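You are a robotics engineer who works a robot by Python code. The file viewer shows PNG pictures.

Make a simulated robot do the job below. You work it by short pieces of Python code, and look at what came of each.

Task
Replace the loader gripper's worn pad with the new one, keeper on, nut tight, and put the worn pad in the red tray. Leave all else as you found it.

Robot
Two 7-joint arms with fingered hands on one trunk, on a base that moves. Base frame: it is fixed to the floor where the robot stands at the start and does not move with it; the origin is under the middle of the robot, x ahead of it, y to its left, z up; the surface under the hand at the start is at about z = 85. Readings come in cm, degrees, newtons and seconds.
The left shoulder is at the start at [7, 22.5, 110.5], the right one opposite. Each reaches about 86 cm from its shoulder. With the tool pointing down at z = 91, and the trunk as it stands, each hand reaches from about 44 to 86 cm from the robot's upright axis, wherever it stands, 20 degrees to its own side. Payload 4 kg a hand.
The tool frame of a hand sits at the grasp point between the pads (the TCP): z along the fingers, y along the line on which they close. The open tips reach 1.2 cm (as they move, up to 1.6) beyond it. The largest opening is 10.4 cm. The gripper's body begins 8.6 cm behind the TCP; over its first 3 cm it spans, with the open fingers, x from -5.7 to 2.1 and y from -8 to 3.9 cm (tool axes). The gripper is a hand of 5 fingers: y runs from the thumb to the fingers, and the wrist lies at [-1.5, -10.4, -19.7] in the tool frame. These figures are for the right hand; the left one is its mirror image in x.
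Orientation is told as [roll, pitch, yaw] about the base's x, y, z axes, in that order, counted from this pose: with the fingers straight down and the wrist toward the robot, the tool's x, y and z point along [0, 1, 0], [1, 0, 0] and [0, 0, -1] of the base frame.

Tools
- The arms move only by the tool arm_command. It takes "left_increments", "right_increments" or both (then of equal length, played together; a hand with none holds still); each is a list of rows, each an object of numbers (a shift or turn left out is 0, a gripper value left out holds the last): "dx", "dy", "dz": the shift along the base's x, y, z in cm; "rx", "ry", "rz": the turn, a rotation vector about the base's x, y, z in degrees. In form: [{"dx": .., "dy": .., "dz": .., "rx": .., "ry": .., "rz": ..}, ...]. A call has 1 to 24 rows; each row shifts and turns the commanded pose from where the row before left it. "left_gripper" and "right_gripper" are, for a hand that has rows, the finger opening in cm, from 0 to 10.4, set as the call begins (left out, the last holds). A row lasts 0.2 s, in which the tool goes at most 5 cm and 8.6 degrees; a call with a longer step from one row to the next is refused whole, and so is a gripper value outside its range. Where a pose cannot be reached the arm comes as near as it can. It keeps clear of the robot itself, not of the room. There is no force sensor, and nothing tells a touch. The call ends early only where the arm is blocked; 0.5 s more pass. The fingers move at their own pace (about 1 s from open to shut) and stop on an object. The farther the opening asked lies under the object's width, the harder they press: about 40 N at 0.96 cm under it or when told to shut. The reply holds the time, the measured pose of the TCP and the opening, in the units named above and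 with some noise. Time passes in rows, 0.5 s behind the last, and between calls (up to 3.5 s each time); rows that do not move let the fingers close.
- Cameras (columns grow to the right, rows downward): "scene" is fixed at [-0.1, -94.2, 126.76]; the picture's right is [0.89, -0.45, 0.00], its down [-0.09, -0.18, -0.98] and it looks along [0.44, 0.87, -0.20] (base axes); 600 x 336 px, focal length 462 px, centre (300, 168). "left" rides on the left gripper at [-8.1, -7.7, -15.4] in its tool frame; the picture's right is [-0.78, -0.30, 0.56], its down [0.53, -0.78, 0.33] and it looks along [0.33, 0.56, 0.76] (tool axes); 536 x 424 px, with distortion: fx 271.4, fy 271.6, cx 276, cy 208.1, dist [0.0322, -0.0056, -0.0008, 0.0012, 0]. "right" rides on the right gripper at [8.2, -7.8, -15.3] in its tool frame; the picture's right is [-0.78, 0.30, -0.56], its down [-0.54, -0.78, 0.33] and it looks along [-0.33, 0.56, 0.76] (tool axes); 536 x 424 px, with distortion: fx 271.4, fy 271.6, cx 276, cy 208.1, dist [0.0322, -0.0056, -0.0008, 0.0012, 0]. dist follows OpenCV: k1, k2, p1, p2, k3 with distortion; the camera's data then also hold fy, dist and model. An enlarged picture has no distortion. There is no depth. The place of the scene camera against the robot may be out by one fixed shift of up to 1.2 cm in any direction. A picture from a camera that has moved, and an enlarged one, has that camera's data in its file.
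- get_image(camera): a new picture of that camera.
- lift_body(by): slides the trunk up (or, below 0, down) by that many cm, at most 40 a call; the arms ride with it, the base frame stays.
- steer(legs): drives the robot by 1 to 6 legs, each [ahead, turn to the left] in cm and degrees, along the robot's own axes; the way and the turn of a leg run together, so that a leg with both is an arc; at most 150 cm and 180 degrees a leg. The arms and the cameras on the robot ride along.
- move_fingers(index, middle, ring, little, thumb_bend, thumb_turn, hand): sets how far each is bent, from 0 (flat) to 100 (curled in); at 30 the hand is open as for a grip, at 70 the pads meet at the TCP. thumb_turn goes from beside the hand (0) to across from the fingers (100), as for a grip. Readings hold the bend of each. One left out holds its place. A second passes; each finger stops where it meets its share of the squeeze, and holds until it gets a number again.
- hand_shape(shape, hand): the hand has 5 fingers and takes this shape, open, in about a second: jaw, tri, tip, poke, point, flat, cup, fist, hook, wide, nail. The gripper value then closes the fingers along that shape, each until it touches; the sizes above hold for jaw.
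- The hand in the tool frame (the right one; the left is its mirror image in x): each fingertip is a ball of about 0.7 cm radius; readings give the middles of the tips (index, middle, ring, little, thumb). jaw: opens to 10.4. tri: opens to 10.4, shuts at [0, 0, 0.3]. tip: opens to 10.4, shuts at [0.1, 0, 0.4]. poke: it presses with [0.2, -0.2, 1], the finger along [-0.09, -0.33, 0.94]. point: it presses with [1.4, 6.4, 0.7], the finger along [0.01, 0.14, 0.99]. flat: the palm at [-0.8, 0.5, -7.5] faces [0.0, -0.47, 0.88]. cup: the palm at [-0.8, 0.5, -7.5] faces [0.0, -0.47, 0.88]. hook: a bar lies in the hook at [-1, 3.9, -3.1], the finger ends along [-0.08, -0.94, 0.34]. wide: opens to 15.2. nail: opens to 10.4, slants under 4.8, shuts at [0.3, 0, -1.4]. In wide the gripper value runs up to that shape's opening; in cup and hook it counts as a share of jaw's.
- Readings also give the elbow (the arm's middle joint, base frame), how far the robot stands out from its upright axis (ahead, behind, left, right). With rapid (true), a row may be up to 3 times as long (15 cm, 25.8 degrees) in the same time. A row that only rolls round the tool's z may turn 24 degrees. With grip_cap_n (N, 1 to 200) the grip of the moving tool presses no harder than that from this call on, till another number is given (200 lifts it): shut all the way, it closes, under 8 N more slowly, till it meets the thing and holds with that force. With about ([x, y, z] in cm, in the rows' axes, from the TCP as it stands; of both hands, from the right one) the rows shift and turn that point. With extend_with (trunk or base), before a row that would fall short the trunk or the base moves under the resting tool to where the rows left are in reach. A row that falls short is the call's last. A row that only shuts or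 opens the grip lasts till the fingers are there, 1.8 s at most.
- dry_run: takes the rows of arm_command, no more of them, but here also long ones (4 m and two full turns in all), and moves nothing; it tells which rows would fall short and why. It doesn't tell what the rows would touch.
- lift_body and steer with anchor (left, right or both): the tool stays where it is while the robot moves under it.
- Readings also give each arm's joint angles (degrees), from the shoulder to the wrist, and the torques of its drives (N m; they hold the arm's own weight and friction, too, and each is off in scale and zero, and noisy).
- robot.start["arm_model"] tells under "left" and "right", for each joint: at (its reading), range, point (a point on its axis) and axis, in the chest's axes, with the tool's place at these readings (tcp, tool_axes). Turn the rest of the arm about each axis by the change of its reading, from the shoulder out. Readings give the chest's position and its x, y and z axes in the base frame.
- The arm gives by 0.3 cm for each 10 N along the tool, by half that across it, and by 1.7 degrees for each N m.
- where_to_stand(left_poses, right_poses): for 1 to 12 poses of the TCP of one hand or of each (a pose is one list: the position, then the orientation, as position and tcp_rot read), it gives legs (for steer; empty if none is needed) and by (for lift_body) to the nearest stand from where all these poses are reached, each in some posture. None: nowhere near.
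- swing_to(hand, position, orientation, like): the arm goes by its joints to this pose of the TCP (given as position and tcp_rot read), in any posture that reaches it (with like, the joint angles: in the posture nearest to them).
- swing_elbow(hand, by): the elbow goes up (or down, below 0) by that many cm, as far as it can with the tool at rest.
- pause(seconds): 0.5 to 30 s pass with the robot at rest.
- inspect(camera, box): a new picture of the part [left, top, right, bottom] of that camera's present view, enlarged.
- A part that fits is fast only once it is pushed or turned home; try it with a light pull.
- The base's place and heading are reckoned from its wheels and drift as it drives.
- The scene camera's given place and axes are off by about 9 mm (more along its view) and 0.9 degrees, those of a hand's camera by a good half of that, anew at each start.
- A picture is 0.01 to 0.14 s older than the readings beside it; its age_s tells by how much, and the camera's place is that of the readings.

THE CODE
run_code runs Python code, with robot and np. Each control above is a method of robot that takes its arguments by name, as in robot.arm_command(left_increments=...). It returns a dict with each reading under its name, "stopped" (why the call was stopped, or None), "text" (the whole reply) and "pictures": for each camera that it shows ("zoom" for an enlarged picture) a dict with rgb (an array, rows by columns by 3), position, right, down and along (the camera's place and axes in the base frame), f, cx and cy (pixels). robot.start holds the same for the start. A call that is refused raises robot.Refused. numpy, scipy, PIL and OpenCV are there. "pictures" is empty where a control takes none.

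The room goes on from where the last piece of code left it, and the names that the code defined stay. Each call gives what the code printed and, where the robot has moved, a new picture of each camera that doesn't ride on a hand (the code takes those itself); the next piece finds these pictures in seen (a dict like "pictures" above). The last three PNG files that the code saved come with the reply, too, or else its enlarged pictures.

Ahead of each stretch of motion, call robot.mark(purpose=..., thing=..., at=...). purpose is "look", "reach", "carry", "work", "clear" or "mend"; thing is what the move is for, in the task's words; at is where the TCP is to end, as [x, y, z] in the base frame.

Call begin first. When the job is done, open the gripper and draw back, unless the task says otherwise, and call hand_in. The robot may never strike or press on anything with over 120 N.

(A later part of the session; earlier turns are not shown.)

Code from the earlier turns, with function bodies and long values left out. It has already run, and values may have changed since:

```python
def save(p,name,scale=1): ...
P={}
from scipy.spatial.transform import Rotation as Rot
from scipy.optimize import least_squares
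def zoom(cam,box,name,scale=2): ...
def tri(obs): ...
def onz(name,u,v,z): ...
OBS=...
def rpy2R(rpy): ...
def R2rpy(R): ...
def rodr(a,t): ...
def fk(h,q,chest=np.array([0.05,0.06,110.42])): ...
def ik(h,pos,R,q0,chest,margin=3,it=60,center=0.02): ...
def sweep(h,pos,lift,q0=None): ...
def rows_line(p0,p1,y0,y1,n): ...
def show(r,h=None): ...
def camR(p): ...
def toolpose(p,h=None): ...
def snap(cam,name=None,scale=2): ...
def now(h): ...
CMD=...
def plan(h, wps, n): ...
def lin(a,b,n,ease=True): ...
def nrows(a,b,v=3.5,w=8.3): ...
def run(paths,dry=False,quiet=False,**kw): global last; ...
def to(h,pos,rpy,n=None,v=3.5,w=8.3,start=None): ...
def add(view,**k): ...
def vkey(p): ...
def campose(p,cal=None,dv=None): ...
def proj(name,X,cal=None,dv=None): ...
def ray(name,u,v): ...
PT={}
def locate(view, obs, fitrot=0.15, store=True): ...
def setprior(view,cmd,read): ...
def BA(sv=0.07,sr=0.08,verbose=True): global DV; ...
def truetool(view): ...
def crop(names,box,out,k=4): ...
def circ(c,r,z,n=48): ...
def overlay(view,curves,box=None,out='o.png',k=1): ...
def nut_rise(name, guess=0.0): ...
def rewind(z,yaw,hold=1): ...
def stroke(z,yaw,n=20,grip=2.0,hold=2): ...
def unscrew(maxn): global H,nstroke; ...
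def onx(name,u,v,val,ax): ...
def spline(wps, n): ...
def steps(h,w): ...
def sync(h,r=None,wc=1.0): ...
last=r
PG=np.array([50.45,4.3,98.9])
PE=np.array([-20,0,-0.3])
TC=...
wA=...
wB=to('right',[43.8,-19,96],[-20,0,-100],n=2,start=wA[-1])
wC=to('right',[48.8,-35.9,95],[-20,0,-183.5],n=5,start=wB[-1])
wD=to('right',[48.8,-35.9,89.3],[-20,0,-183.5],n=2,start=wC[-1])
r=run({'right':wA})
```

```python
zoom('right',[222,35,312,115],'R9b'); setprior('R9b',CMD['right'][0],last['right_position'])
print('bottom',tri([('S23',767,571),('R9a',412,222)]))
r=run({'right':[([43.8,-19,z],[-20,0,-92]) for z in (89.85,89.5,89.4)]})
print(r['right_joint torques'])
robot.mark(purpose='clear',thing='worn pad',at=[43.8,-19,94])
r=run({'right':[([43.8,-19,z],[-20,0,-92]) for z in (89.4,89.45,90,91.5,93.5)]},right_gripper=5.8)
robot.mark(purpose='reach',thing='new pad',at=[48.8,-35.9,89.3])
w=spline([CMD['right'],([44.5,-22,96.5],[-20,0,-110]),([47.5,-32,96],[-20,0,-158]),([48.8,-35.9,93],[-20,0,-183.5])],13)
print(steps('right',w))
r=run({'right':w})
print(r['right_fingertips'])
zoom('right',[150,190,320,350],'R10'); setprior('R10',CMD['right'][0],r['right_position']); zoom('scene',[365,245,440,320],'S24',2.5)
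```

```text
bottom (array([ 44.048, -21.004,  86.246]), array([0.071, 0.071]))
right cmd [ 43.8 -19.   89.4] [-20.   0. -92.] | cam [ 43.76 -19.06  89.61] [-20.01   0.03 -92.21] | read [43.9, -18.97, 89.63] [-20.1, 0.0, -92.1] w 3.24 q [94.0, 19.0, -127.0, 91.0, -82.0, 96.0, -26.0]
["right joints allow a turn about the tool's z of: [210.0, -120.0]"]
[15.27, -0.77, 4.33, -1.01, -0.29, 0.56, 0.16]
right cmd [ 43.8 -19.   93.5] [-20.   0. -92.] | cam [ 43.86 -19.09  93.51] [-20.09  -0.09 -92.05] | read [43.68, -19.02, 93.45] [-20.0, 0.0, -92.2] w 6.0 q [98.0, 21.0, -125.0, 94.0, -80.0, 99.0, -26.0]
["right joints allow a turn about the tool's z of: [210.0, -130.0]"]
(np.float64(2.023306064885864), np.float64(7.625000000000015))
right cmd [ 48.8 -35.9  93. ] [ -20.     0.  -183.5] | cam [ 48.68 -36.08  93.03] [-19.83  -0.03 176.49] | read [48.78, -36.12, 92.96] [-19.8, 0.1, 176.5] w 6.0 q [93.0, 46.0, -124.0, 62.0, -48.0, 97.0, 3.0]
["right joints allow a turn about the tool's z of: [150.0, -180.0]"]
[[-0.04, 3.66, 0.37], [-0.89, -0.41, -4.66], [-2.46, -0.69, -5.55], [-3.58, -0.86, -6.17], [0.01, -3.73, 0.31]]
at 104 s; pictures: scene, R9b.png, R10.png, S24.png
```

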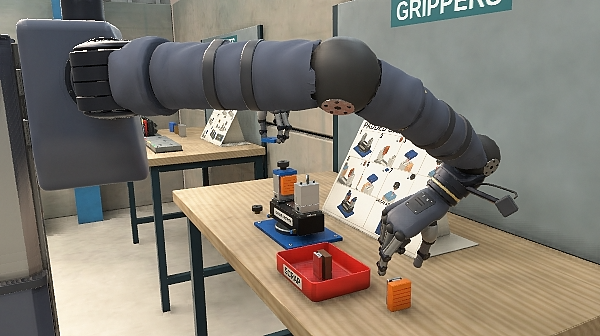

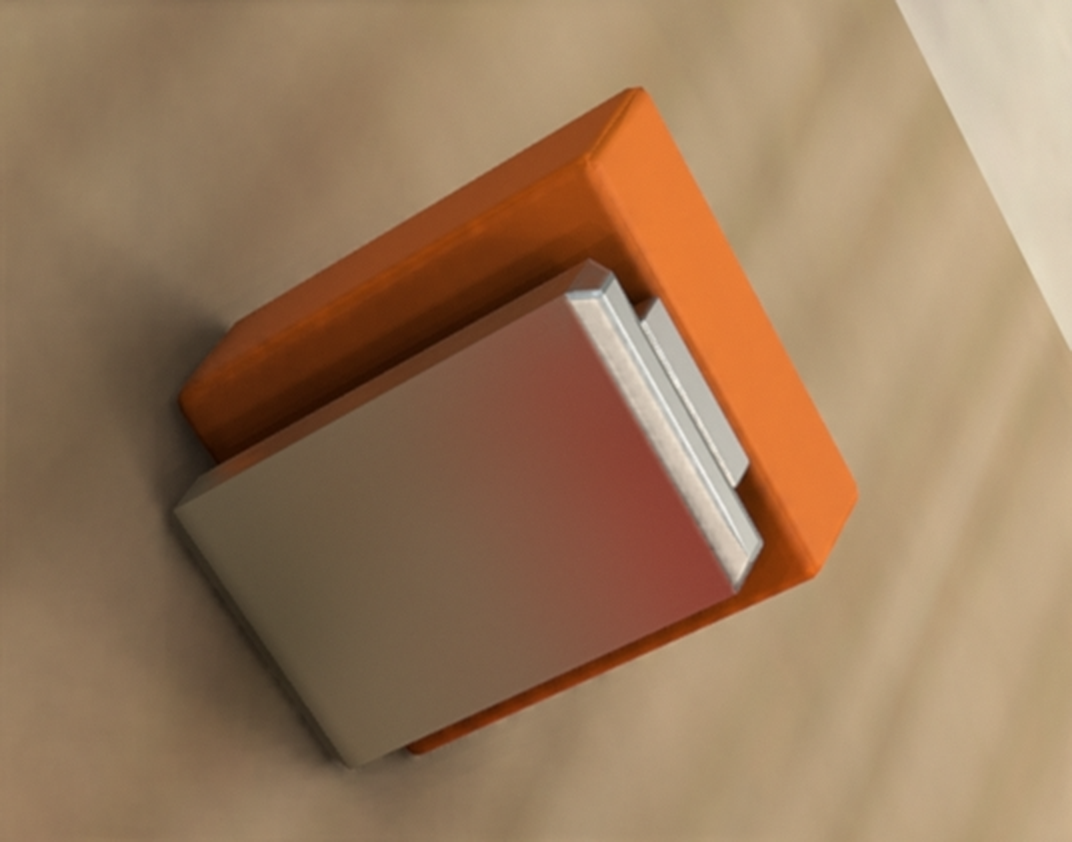

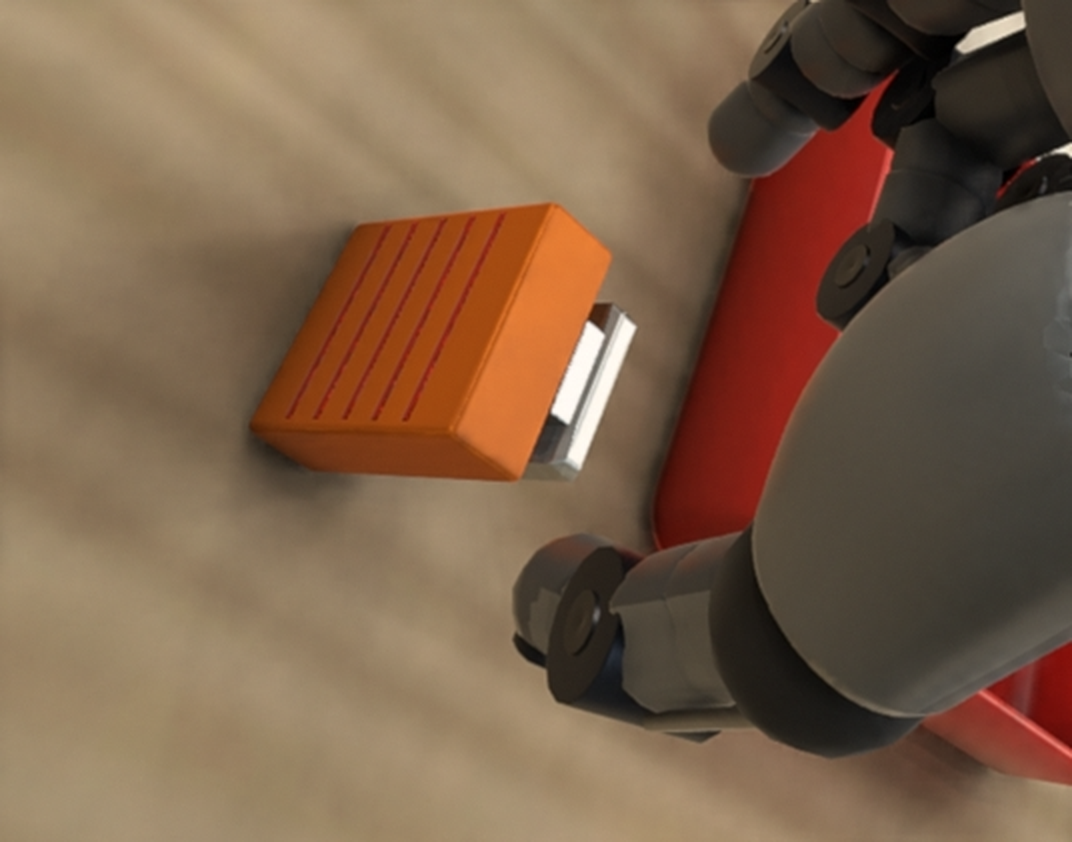

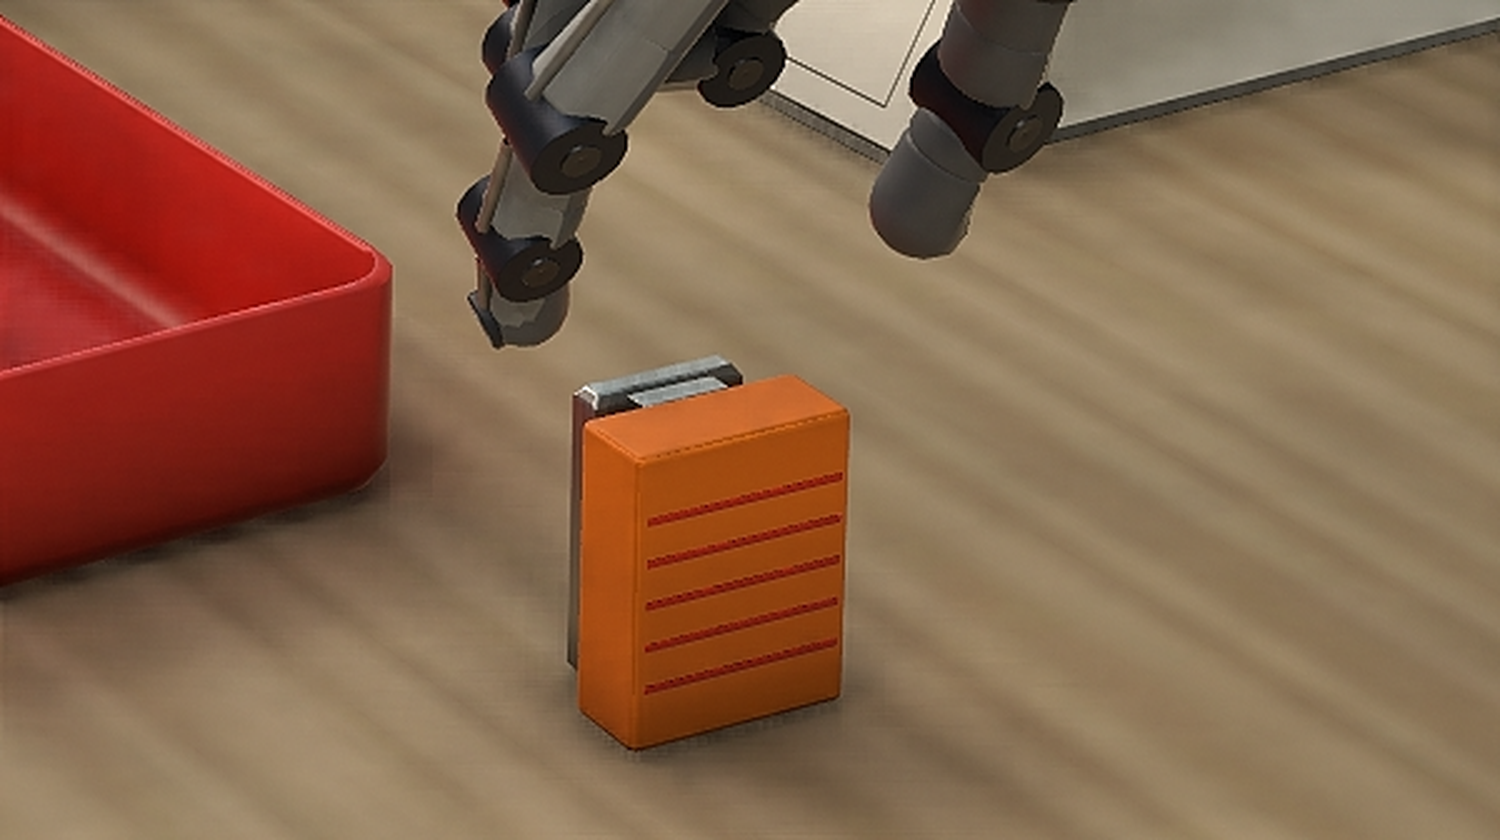

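```python
add('R9b',np2=(638,88),np3=(591,160),np1=(857,492),np4=(815,575))
add('R10',np1=(553,203),np2=(453,433),np3=(519,479),np4=(610,255),np1b=(357,225),np2b=(250,427))
add('S24',np1=(637,462),np2=(848,411),np3=(792,376),np4=(584,424),np1b=(635,749),np2b=(839,697))
BA(verbose=False)
for k in ('np1','np2','np3','np4','np1b','np2b','np4b'): print(k,PT[k],[(v,)+tuple(np.round(proj(v,PT[k])-[a,b]).tolist()) for v,a,b in OBS[k]])
for k in ('jA','jB','jC','jD','stud','wp1','wp2','wp3','wp4'): print(k,PT[k])
t,R=truetool('R10'); print(t,R2rpy(R))
print('tips',proj('S24',t+R@[-0.04,3.66,.37]),proj('S24',t+R@[0,-3.73,.31]))
```

```text
cost 60.83037296468526
{'left': array([-0.119,  0.034, -0.072, -0.441,  0.876, -0.024]), 'right': array([ 0.89 ,  0.078, -0.822, -0.278,  0.426, -0.278]), 'scene': array([ 0.14 ,  0.629, -0.219, -0.212,  0.076,  0.999])}
np1 [ 46.763 -36.513  90.   ] [('z6', -2.0, 1.0), ('z8', -0.0, 1.0), ('L1b', 1.0, -0.0), ('R3b', 1.0, -2.0), ('R9b', 0.0, 1.0), ('R10', 2.0, 0.0), ('S24', 3.0, 1.0)]
np2 [ 50.625 -36.731  90.008] [('z6', -2.0, 1.0), ('z8', -0.0, -2.0), ('L1b', 0.0, 1.0), ('R3b', -1.0, -1.0), ('R9b', 2.0, -1.0), ('R10', -1.0, -0.0), ('S24', -0.0, 2.0)]
np3 [ 50.708 -35.292  90.026] [('z6', -1.0, 1.0), ('z8', 0.0, -1.0), ('L1b', 0.0, -4.0), ('R3b', 2.0, 1.0), ('R9b', -2.0, 1.0), ('R10', -0.0, 1.0), ('S24', -1.0, -1.0)]
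np4 [ 46.847 -35.054  90.003] [('z6', 0.0, 1.0), ('z8', -0.0, 1.0), ('L1b', -2.0, -1.0), ('R3b', -1.0, -0.0), ('R9b', -0.0, -0.0), ('R10', 1.0, 0.0), ('S24', 1.0, -0.0)]
np1b [ 46.788 -36.552  85.231] [('R10', 0.0, 0.0), ('S24', 0.0, 0.0)]
np2b [ 50.624 -36.753  85.203] [('R10', -1.0, -0.0), ('S24', -0.0, -0.0)]
np4b [ 46.85 -35.08  85.2 ] [('z6', 1.0, -1.0), ('z8', 0.0, 1.0), ('R3b', -1.0, -0.0)]
jA [47.943 -0.346 99.669]
jB [52.885 -0.355 99.674]
jC [47.942  3.204 99.681]
jD [52.915  3.175 99.665]
stud [ 50.412   0.915 101.999]
wp1 [48.498  4.801 99.554]
wp2 [52.371  4.808 99.544]
wp3 [52.337  3.342 99.595]
wp4 [48.478  3.371 99.572]
[ 48.776 -35.99   93.033] [-19.855  -0.03  176.472]
tips [520.16  297.486] [920.763 209.813]
at 104 s; pictures: none, as the robot has not moved
```

```python
CMD['right']=[t.copy(),np.array([-19.85,0,-183.5])]
NG=np.array([48.74,-36.05,89.3]); NE=np.array([-20,0,-183.4])
r=run({'right':[(NG+[0,0,d],NE) for d in (2.6,1.2,0.3,0)]},right_gripper=5.0)
zoom('right',[170,190,340,350],'R11'); setprior('R11',CMD['right'][0],r['right_position']); zoom('scene',[365,245,440,320],'S25',2.5)
print(r['right_fingertips'])
```

```text
right cmd [ 48.74 -36.05  89.3 ] [ -20.     0.  -183.4] | cam [ 48.65 -36.11  89.14] [-19.86  -0.15 176.44] | read [48.83, -36.1, 89.09] [-19.8, 0.0, 176.4] w 4.93 q [87.0, 44.0, -123.0, 58.0, -48.0, 95.0, 0.0]
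["right joints allow a turn about the tool's z of: [160.0, -180.0]"]
[[0.0, 3.18, 0.37], [-0.89, -0.41, -4.66], [-2.46, -0.69, -5.55], [-3.56, -0.74, -6.1], [-0.04, -3.26, 0.3]]
at 105 s; pictures: scene, R11.png, S25.png
```

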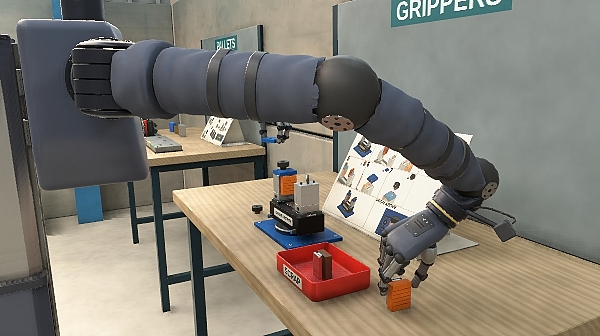

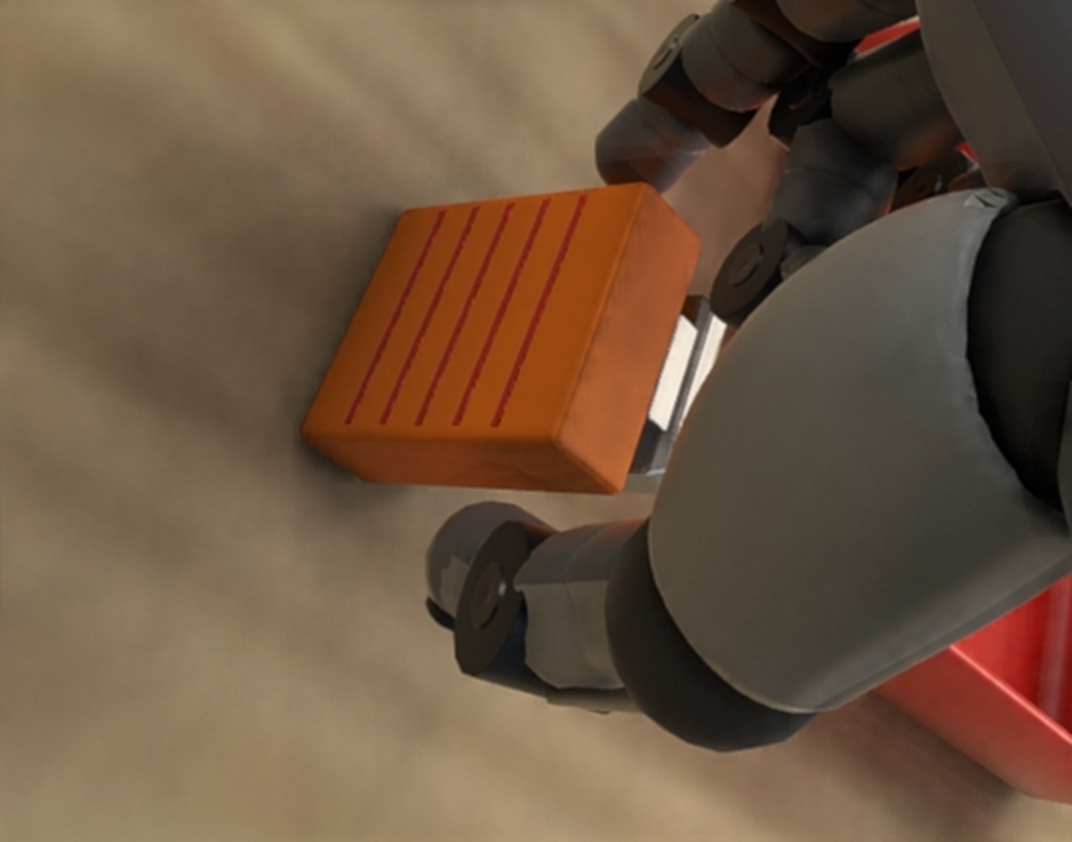

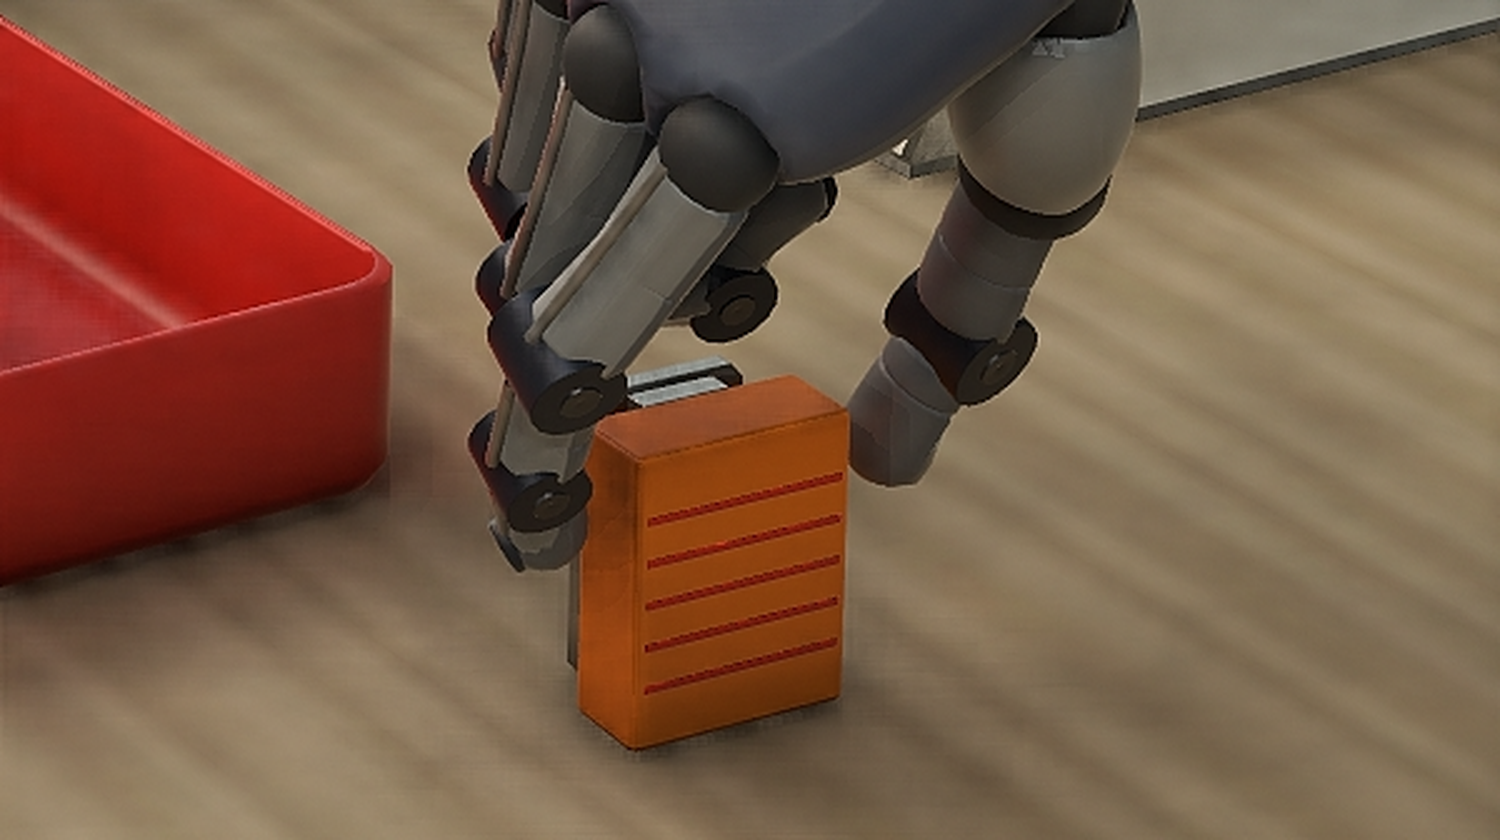

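```python
locate('R11',[('np1',(644,183)),('np2',(556,441)),('np3',(621,492)),('np4',(699,239)),('np1b',(404,211)),('np2b',(301,433))],fitrot=0.1)
r=run({'right':[(NG,NE)]*3},right_gripper=2.8,grip_cap_n=14)
print(r['right_fingertips'])
zoom('right',[170,190,340,350],'R12')
robot.mark(purpose='carry',thing='new pad',at=[50.43,4.3,104.6])
r=run({'right':[(NG+[0,0,d],NE) for d in (0.6,2.0,4.0)]})
print(r['right_fingertips'])
zoom('right',[170,190,340,350],'R13'); setprior('R13',CMD['right'][0],r['right_position']); zoom('scene',[365,235,440,310],'S26',2.5)
```

```text
R11 dv [ 0.125  0.07   0.112 -0.009  0.058 -0.078] tool [ 48.777 -36.032  89.251] [-19.843  -0.205 176.367] res [ 1.7  0.1 -1.2 -1.7 -1.   0.1  1.3  2.5  0.1 -0.7 -0.5  0. ]
right cmd [ 48.74 -36.05  89.3 ] [ -20.     0.  -183.4] | cam [ 48.65 -36.11  89.14] [-19.85  -0.13 176.45] | read [48.83, -36.11, 89.1] [-19.8, 0.0, 176.4] w 3.58 q [88.0, 44.0, -123.0, 58.0, -48.0, 95.0, 0.0]
["right joints allow a turn about the tool's z of: [160.0, -180.0]"]
[[0.0, 2.43, 0.41], [-0.83, -0.36, -5.57], [-2.5, -0.73, -6.29], [-3.6, -0.73, -6.82], [0.02, -2.51, 0.28]]
right cmd [ 48.74 -36.05  93.3 ] [ -20.     0.  -183.4] | cam [ 48.59 -35.87  93.16] [-19.78  -0.06 176.5 ] | read [48.58, -35.9, 93.15] [-19.7, -0.1, 176.4] w 3.57 q [92.0, 47.0, -122.0, 62.0, -48.0, 97.0, 4.0]
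["right joints allow a turn about the tool's z of: [150.0, -180.0]"]
[[0.0, 2.43, 0.41], [-0.9, -0.17, -5.88], [-2.57, -0.43, -6.6], [-3.65, -0.52, -6.97], [0.02, -2.51, 0.28]]
at 108 s; pictures: scene, R12.png, R13.png, S26.png
```

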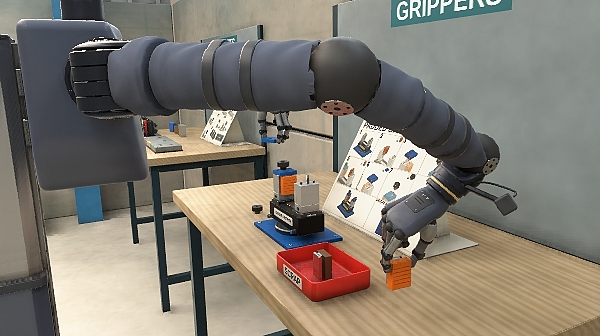

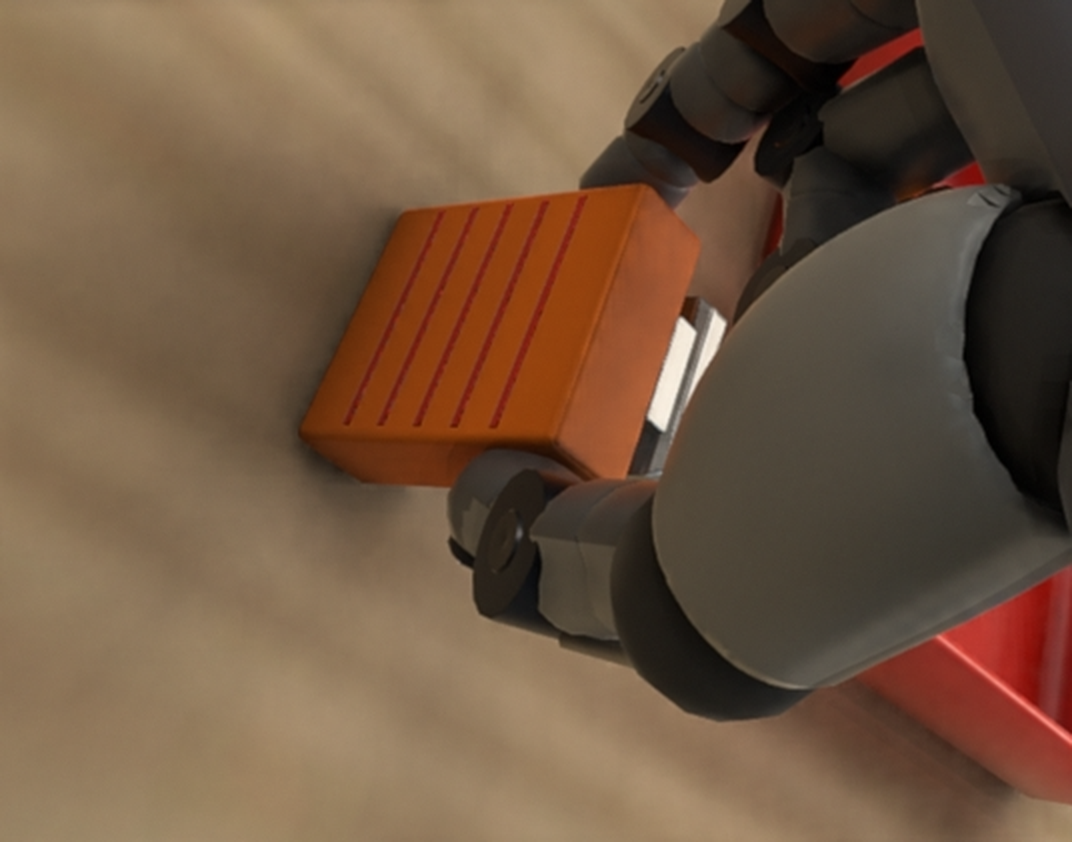

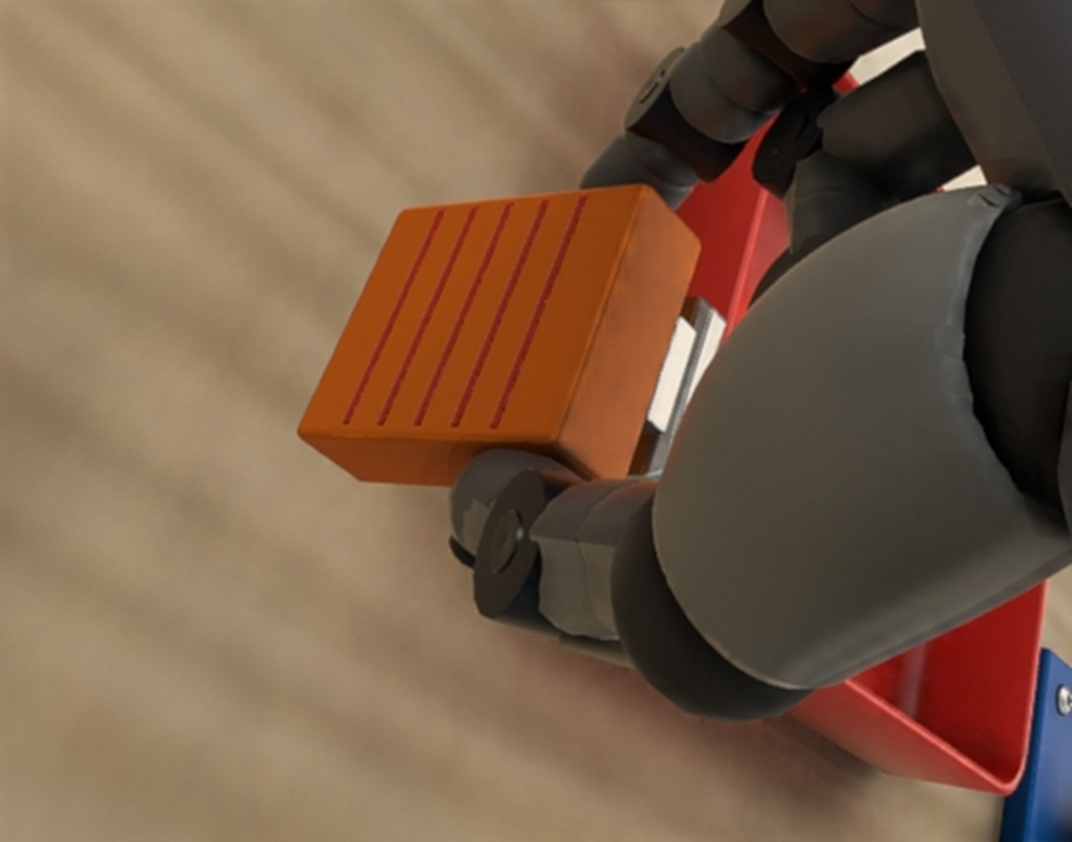

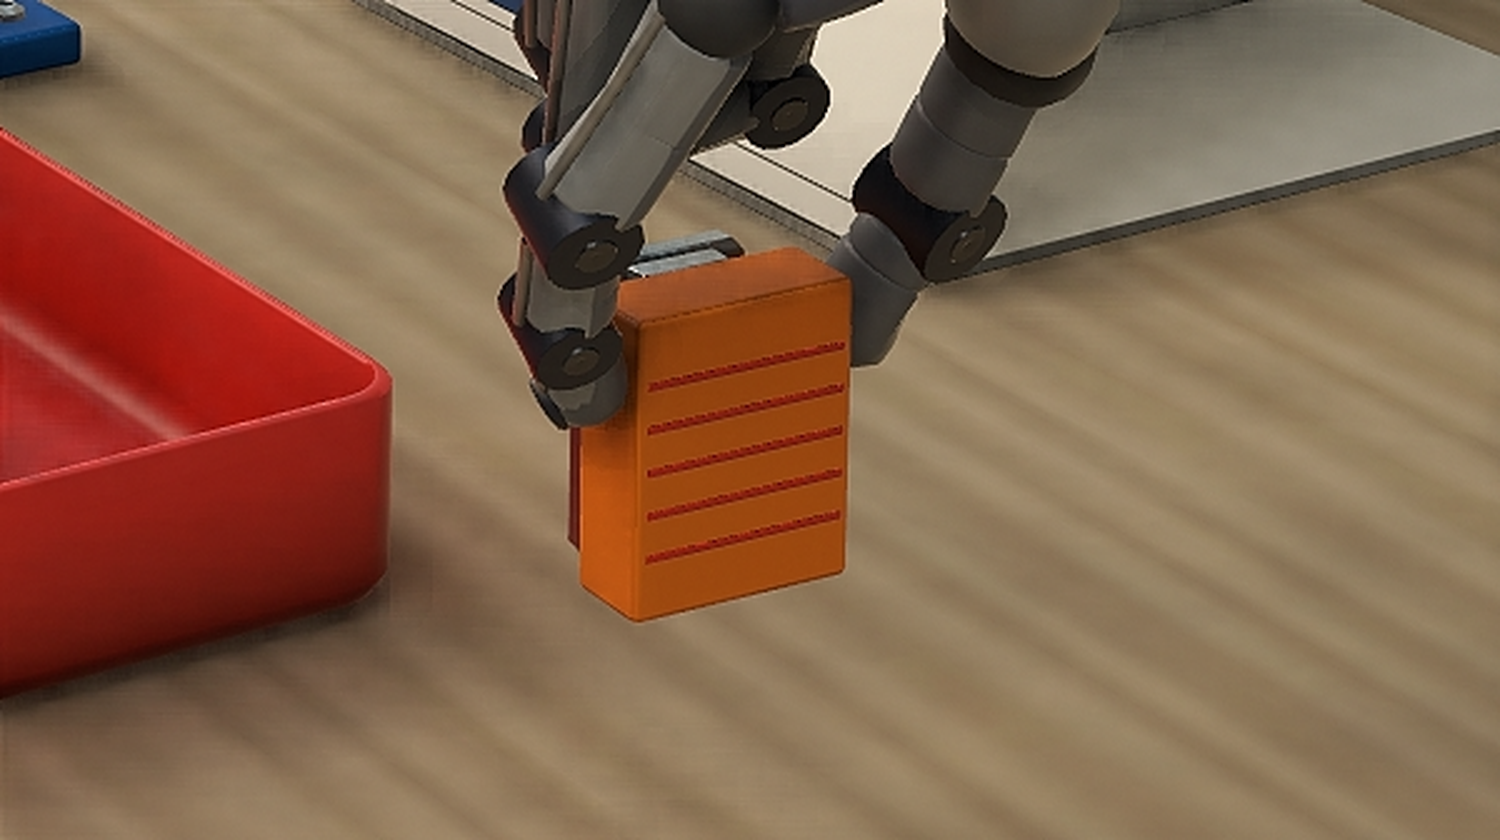

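```python
w=spline([CMD['right'],([48.5,-33,98.5],[-20,0,-155]),([48,-22,104],[-20,0,-100]),([49.5,-6,108.3],[-20,0,-45]),([50.4,3.6,108],[-20,0,-12]),([50.43,4.25,105.0],[-20,0,-0.3])],24)
print(steps('right',w)); print(np.array([np.r_[p,e[2]] for p,e in w[-9:]]))
run({'right':w},dry=True)
```

```text
(np.float64(2.838541557361922), np.float64(7.960869565217411))
[[ 49.01  -10.526 107.776 -60.007]
 [ 49.286  -8.092 108.175 -52.046]
 [ 49.526  -5.729 108.3   -44.085]
 [ 49.782  -3.057 108.283 -36.124]
 [ 50.057  -0.232 108.232 -28.163]
 [ 50.283   2.171 108.142 -20.202]
 [ 50.399   3.579 108.005 -12.241]
 [ 50.426   4.151 106.343  -4.28 ]
 [ 50.43    4.25  105.     -0.3  ]]
every row is in reach
right fingertips at the last pose, as now bent (base frame): [[52.8, 4.1, 104.5], [50.2, 5.5, 110.8], [50.0, 4.2, 112.0], [49.9, 3.2, 112.8], [47.9, 4.2, 104.6]]
at 108 s; pictures: scene
```

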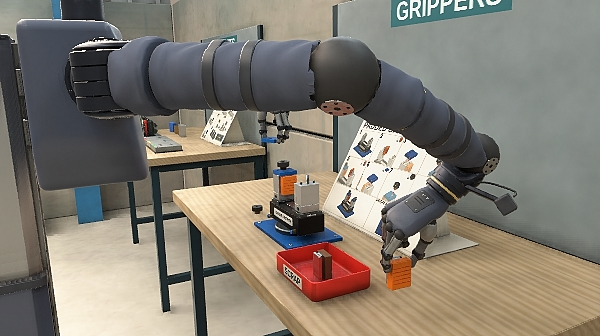

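```python
r=run({'right':w})
print(r['right_fingertips'])
zoom('right',[150,190,320,350],'R14'); setprior('R14',CMD['right'][0],r['right_position'])
zoom('scene',[280,150,328,192],'S27',2.5); zoom('left',[290,0,400,100],'L27')
```

```text
right cmd [ 50.43   4.25 105.  ] [-20.    0.   -0.3] | cam [ 50.46   4.26 104.95] [-20.25   0.17  -0.18] | read [50.21, 4.38, 104.9] [-20.2, 0.2, -0.2] w 3.59 q [104.0, -1.0, -107.0, 95.0, -113.0, 93.0, -90.0]
["right joints allow a turn about the tool's z of: [60.0, -70.0]"]
[[0.0, 2.43, 0.41], [-0.9, -0.17, -5.88], [-2.57, -0.43, -6.6], [-3.65, -0.52, -6.97], [0.02, -2.51, 0.28]]
at 113 s; pictures: scene, R14.png, S27.png, L27.png
```

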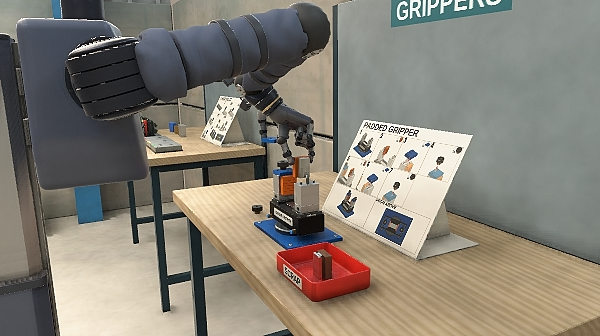

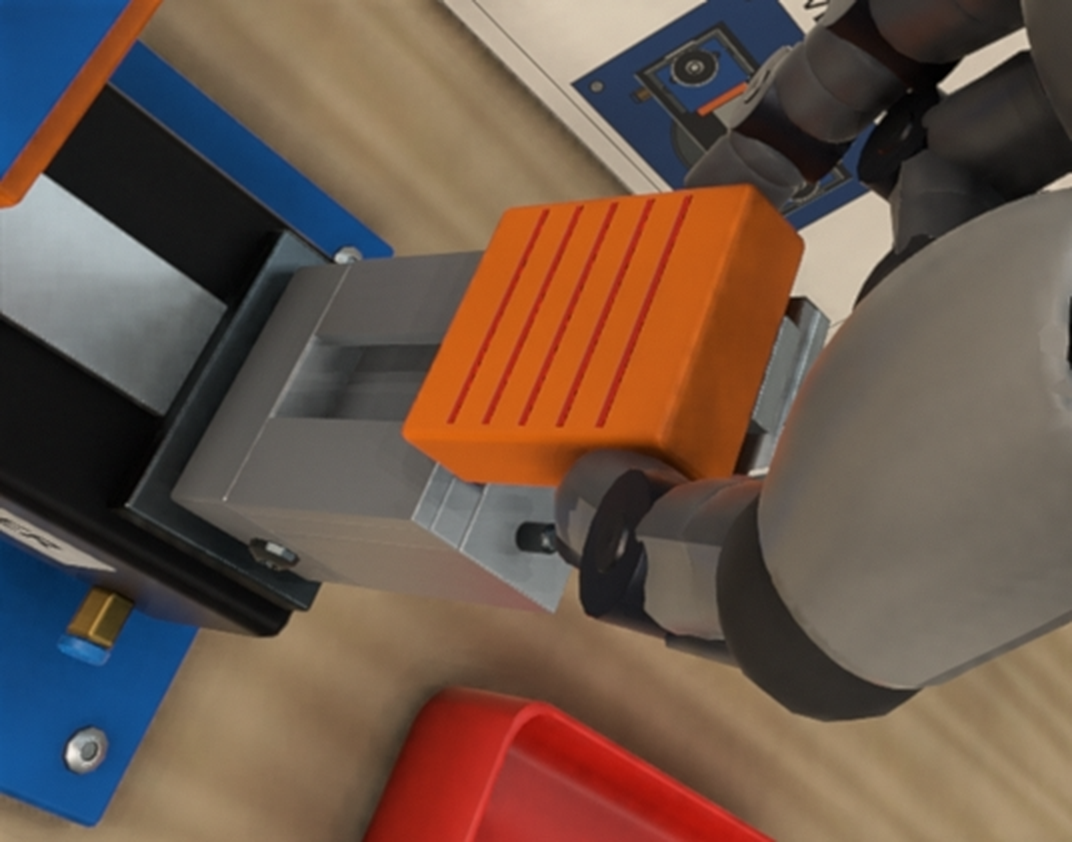

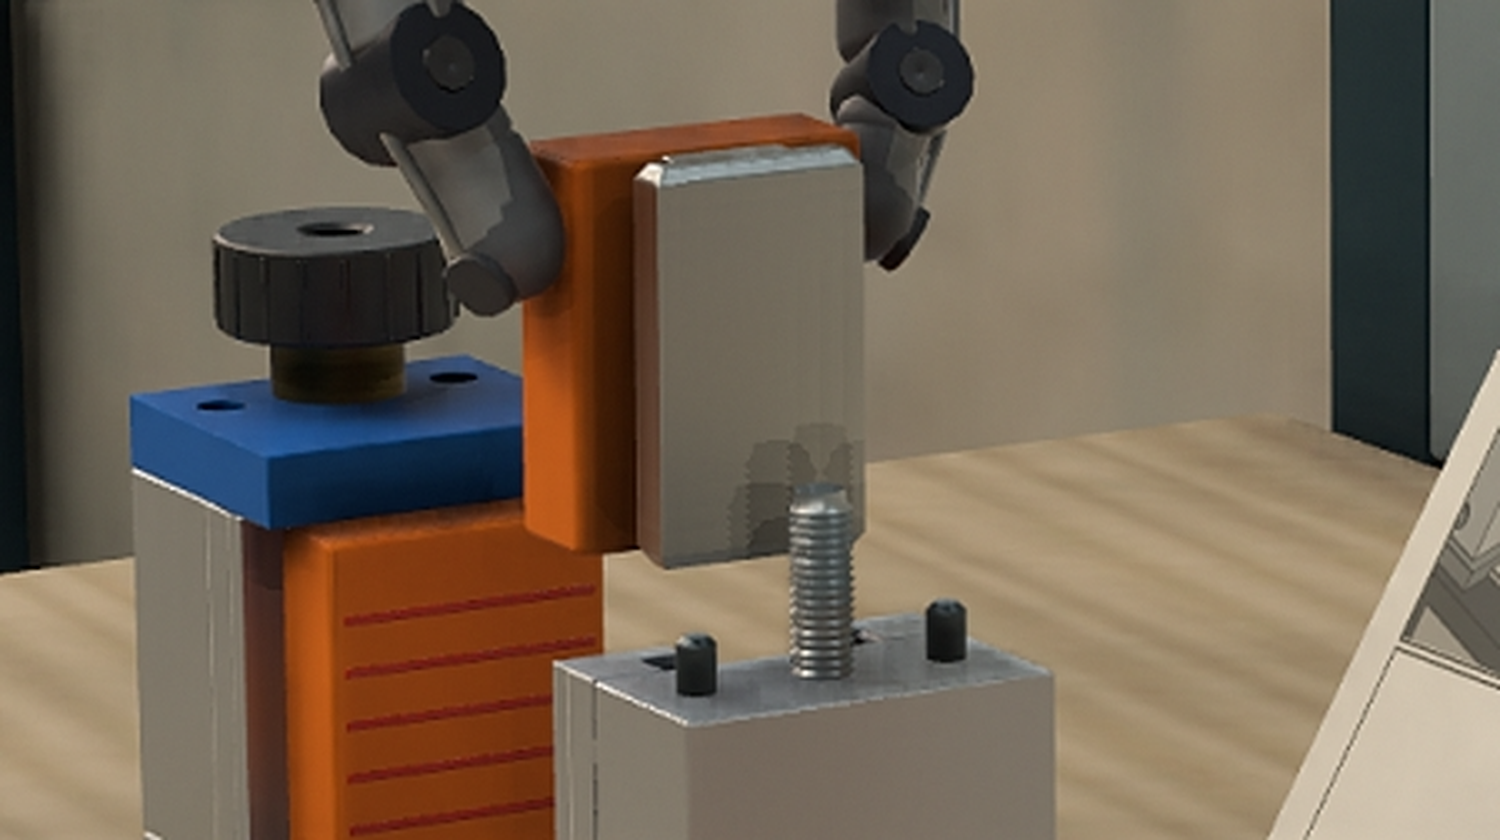

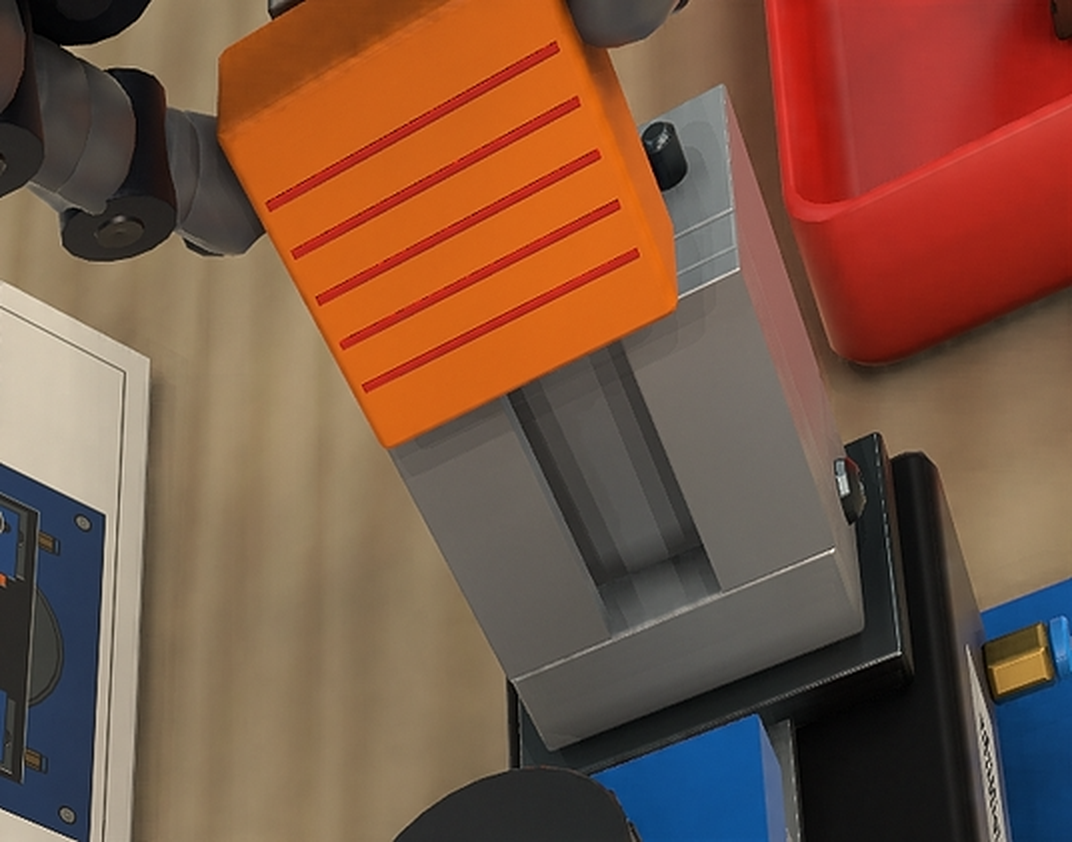

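```python
for k in ('position','right','down','along'): P['L27'][k]=P['L19'][k]
add('R14',jC=(413,517),jA=(555,611),s1=(86,750),p1=(549,538))
add('S27',jA=(689,725),jB=(1054,675),jC=(554,662),stud=(818,490),p1=(695,638),p2=(945,604))
BA(verbose=False)
print([(k,np.round(proj(v,PT[k])-[a,b],1).tolist()) for k in OBS for v,a,b in OBS[k] if v in('R14','S27')])
PW,PD,PH=1.935,1.455,4.79
def padpt(sx,face,top): return np.array([sx*PW,PD if face else 0,0 if top else -PH])
def fitpose(obs,x0,sig=3):
    def res(x):
        R=Rot.from_euler('xyz',x[3:],degrees=True).as_matrix()
        return np.concatenate([(proj(v,x[:3]+R@m)-uv)/sig for v,m,uv in obs])
    s=least_squares(res,x0); J=s.jac; sd=np.sqrt(np.diag(np.linalg.inv(J.T@J)))
    print('pose',s.x,'sd',sd,'res',np.round(s.fun*sig).astype(int).tolist()); return s.x
obs=[('R14',padpt(-1,1,1),(661,443)),('R14',padpt(1,1,1),(750,185)),('R14',padpt(1,0,1),(804,241)),('R14',padpt(-1,1,0),(403,434)),('R14',padpt(1,1,0),(506,211)),('R14',padpt(-1,0,0),(463,480)),
('S27',padpt(-1,0,1),(572,165)),('S27',padpt(1,1,1),(804,114)),('S27',padpt(1,0,1),(859,133)),('S27',padpt(-1,0,0),(578,551)),('S27',padpt(-1,1,0),(525,528)),
('L27',padpt(-1,1,0),(677,311)),('L27',padpt(1,1,0),(387,447)),('L27',padpt(1,1,1),(219,134)),('L27',padpt(1,0,1),(220,51))]
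xp=fitpose(obs,[50.4,3.35,105.7,0,0,0])
Rp=Rot.from_euler('xyz',xp[3:],degrees=True).as_matrix()
print('bottom back centre',xp[:3]+Rp@[0,0,-PH],'rail bottom centre',xp[:3]+Rp@[0,-0.83,-PH])
t,R=truetool('R14'); print('tool',t,R2rpy(R))
for k in ('jA','jB','jC','jD','stud','wp1','wp2','wp3','wp4'): print(k,PT[k])
for nm,uv in dict(slotA=(479,522),slotB=(647,343),slotC=(425,491),slotD=(592,311),neckA=(455,456),neckB=(556,346)).items(): print(nm,onz('R3a',*uv,99.67))
for nm,uv in dict(railtopA=(476,492),railtopB=(615,346),railtopC=(452,479),railtopD=(591,332)).items(): print(nm,onz('R3a',*uv,99.56))
```

```text
cost 65.6178241367233
{'left': array([-0.119,  0.033, -0.07 , -0.444,  0.878, -0.022]), 'right': array([ 0.887,  0.076, -0.819, -0.265,  0.436, -0.268]), 'scene': array([ 0.13 ,  0.611, -0.234, -0.221,  0.081,  1.003])}
[('s1', [0.2, -1.1]), ('stud', [1.6, -1.0]), ('jA', [-1.9, 0.1]), ('jA', [-0.4, 0.0]), ('jB', [-0.3, -0.9]), ('jC', [-1.4, 0.2]), ('jC', [0.2, 0.5]), ('p1', [4.5, 0.2]), ('p1', [-0.6, -0.9]), ('p2', [-0.0, 0.5])]
pose [ 50.426   3.489 105.717   0.786   0.387  -0.069] sd [0.013 0.021 0.013 0.378 0.215 0.434] res [-2, -3, 1, -1, 0, 2, -2, -2, 0, -3, 3, -1, 3, 0, -2, 2, -2, 3, -1, 0, 0, -1, -1, -5, -1, -1, 1, -1, 3, 0]
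bottom back centre [ 50.394   3.555 100.928] rail bottom centre [ 50.393   2.725 100.916]
tool [ 50.406   4.308 104.952] [-20.241   0.133  -0.161]
jA [47.945 -0.349 99.668]
jB [52.887 -0.36  99.663]
jC [47.942  3.207 99.685]
jD [52.914  3.175 99.661]
stud [ 50.408   0.917 101.993]
wp1 [48.497  4.801 99.551]
wp2 [52.37   4.808 99.541]
wp3 [52.336  3.342 99.591]
wp4 [48.478  3.372 99.568]
slotA [48.91   2.172 99.67 ]
slotB [51.955  2.087 99.67 ]
slotC [48.905  2.817 99.67 ]
slotD [51.904  2.8   99.67 ]
neckA [49.439  2.833 99.67 ]
neckB [51.26   2.832 99.67 ]
railtopA [49.23   2.407 99.56 ]
railtopB [51.726  2.337 99.56 ]
railtopC [49.217  2.691 99.56 ]
railtopD [51.706  2.647 99.56 ]
at 113 s; pictures: none, as the robot has not moved
```

```python
CMD['right']=[t.copy(),R2rpy(R)]
IG=t+np.array([0.01,-0.17,0]); IE=R2rpy(R)+[-0.8,-0.39,-0.2]
print(IG,IE)
r=run({'right':[(np.r_[IG[:2],z],IE) for z in (104.5,104.1,103.85)]})
def looks(n):
    zoom('right',[150,190,320,350],'R'+n); setprior('R'+n,CMD['right'][0],last['right_position'])
    zoom('scene',[280,150,328,192],'S'+n,2.5); zoom('left',[290,0,400,100],'L'+n)
looks('28')
```

```text
[ 50.416   4.138 104.952] [-21.041  -0.257  -0.361]
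right cmd [ 50.416   4.138 103.85 ] [-21.041  -0.257  -0.361] | cam [ 50.64   4.18 103.74] [-21.04  -0.41  -0.57] | read [50.51, 3.96, 103.79] [-21.0, -0.3, -0.6] w 3.59 q [103.0, -2.0, -108.0, 95.0, -114.0, 93.0, -89.0]
["right joints allow a turn about the tool's z of: [50.0, -70.0]"]
at 114 s; pictures: scene, R28.png, S28.png, L28.png
```

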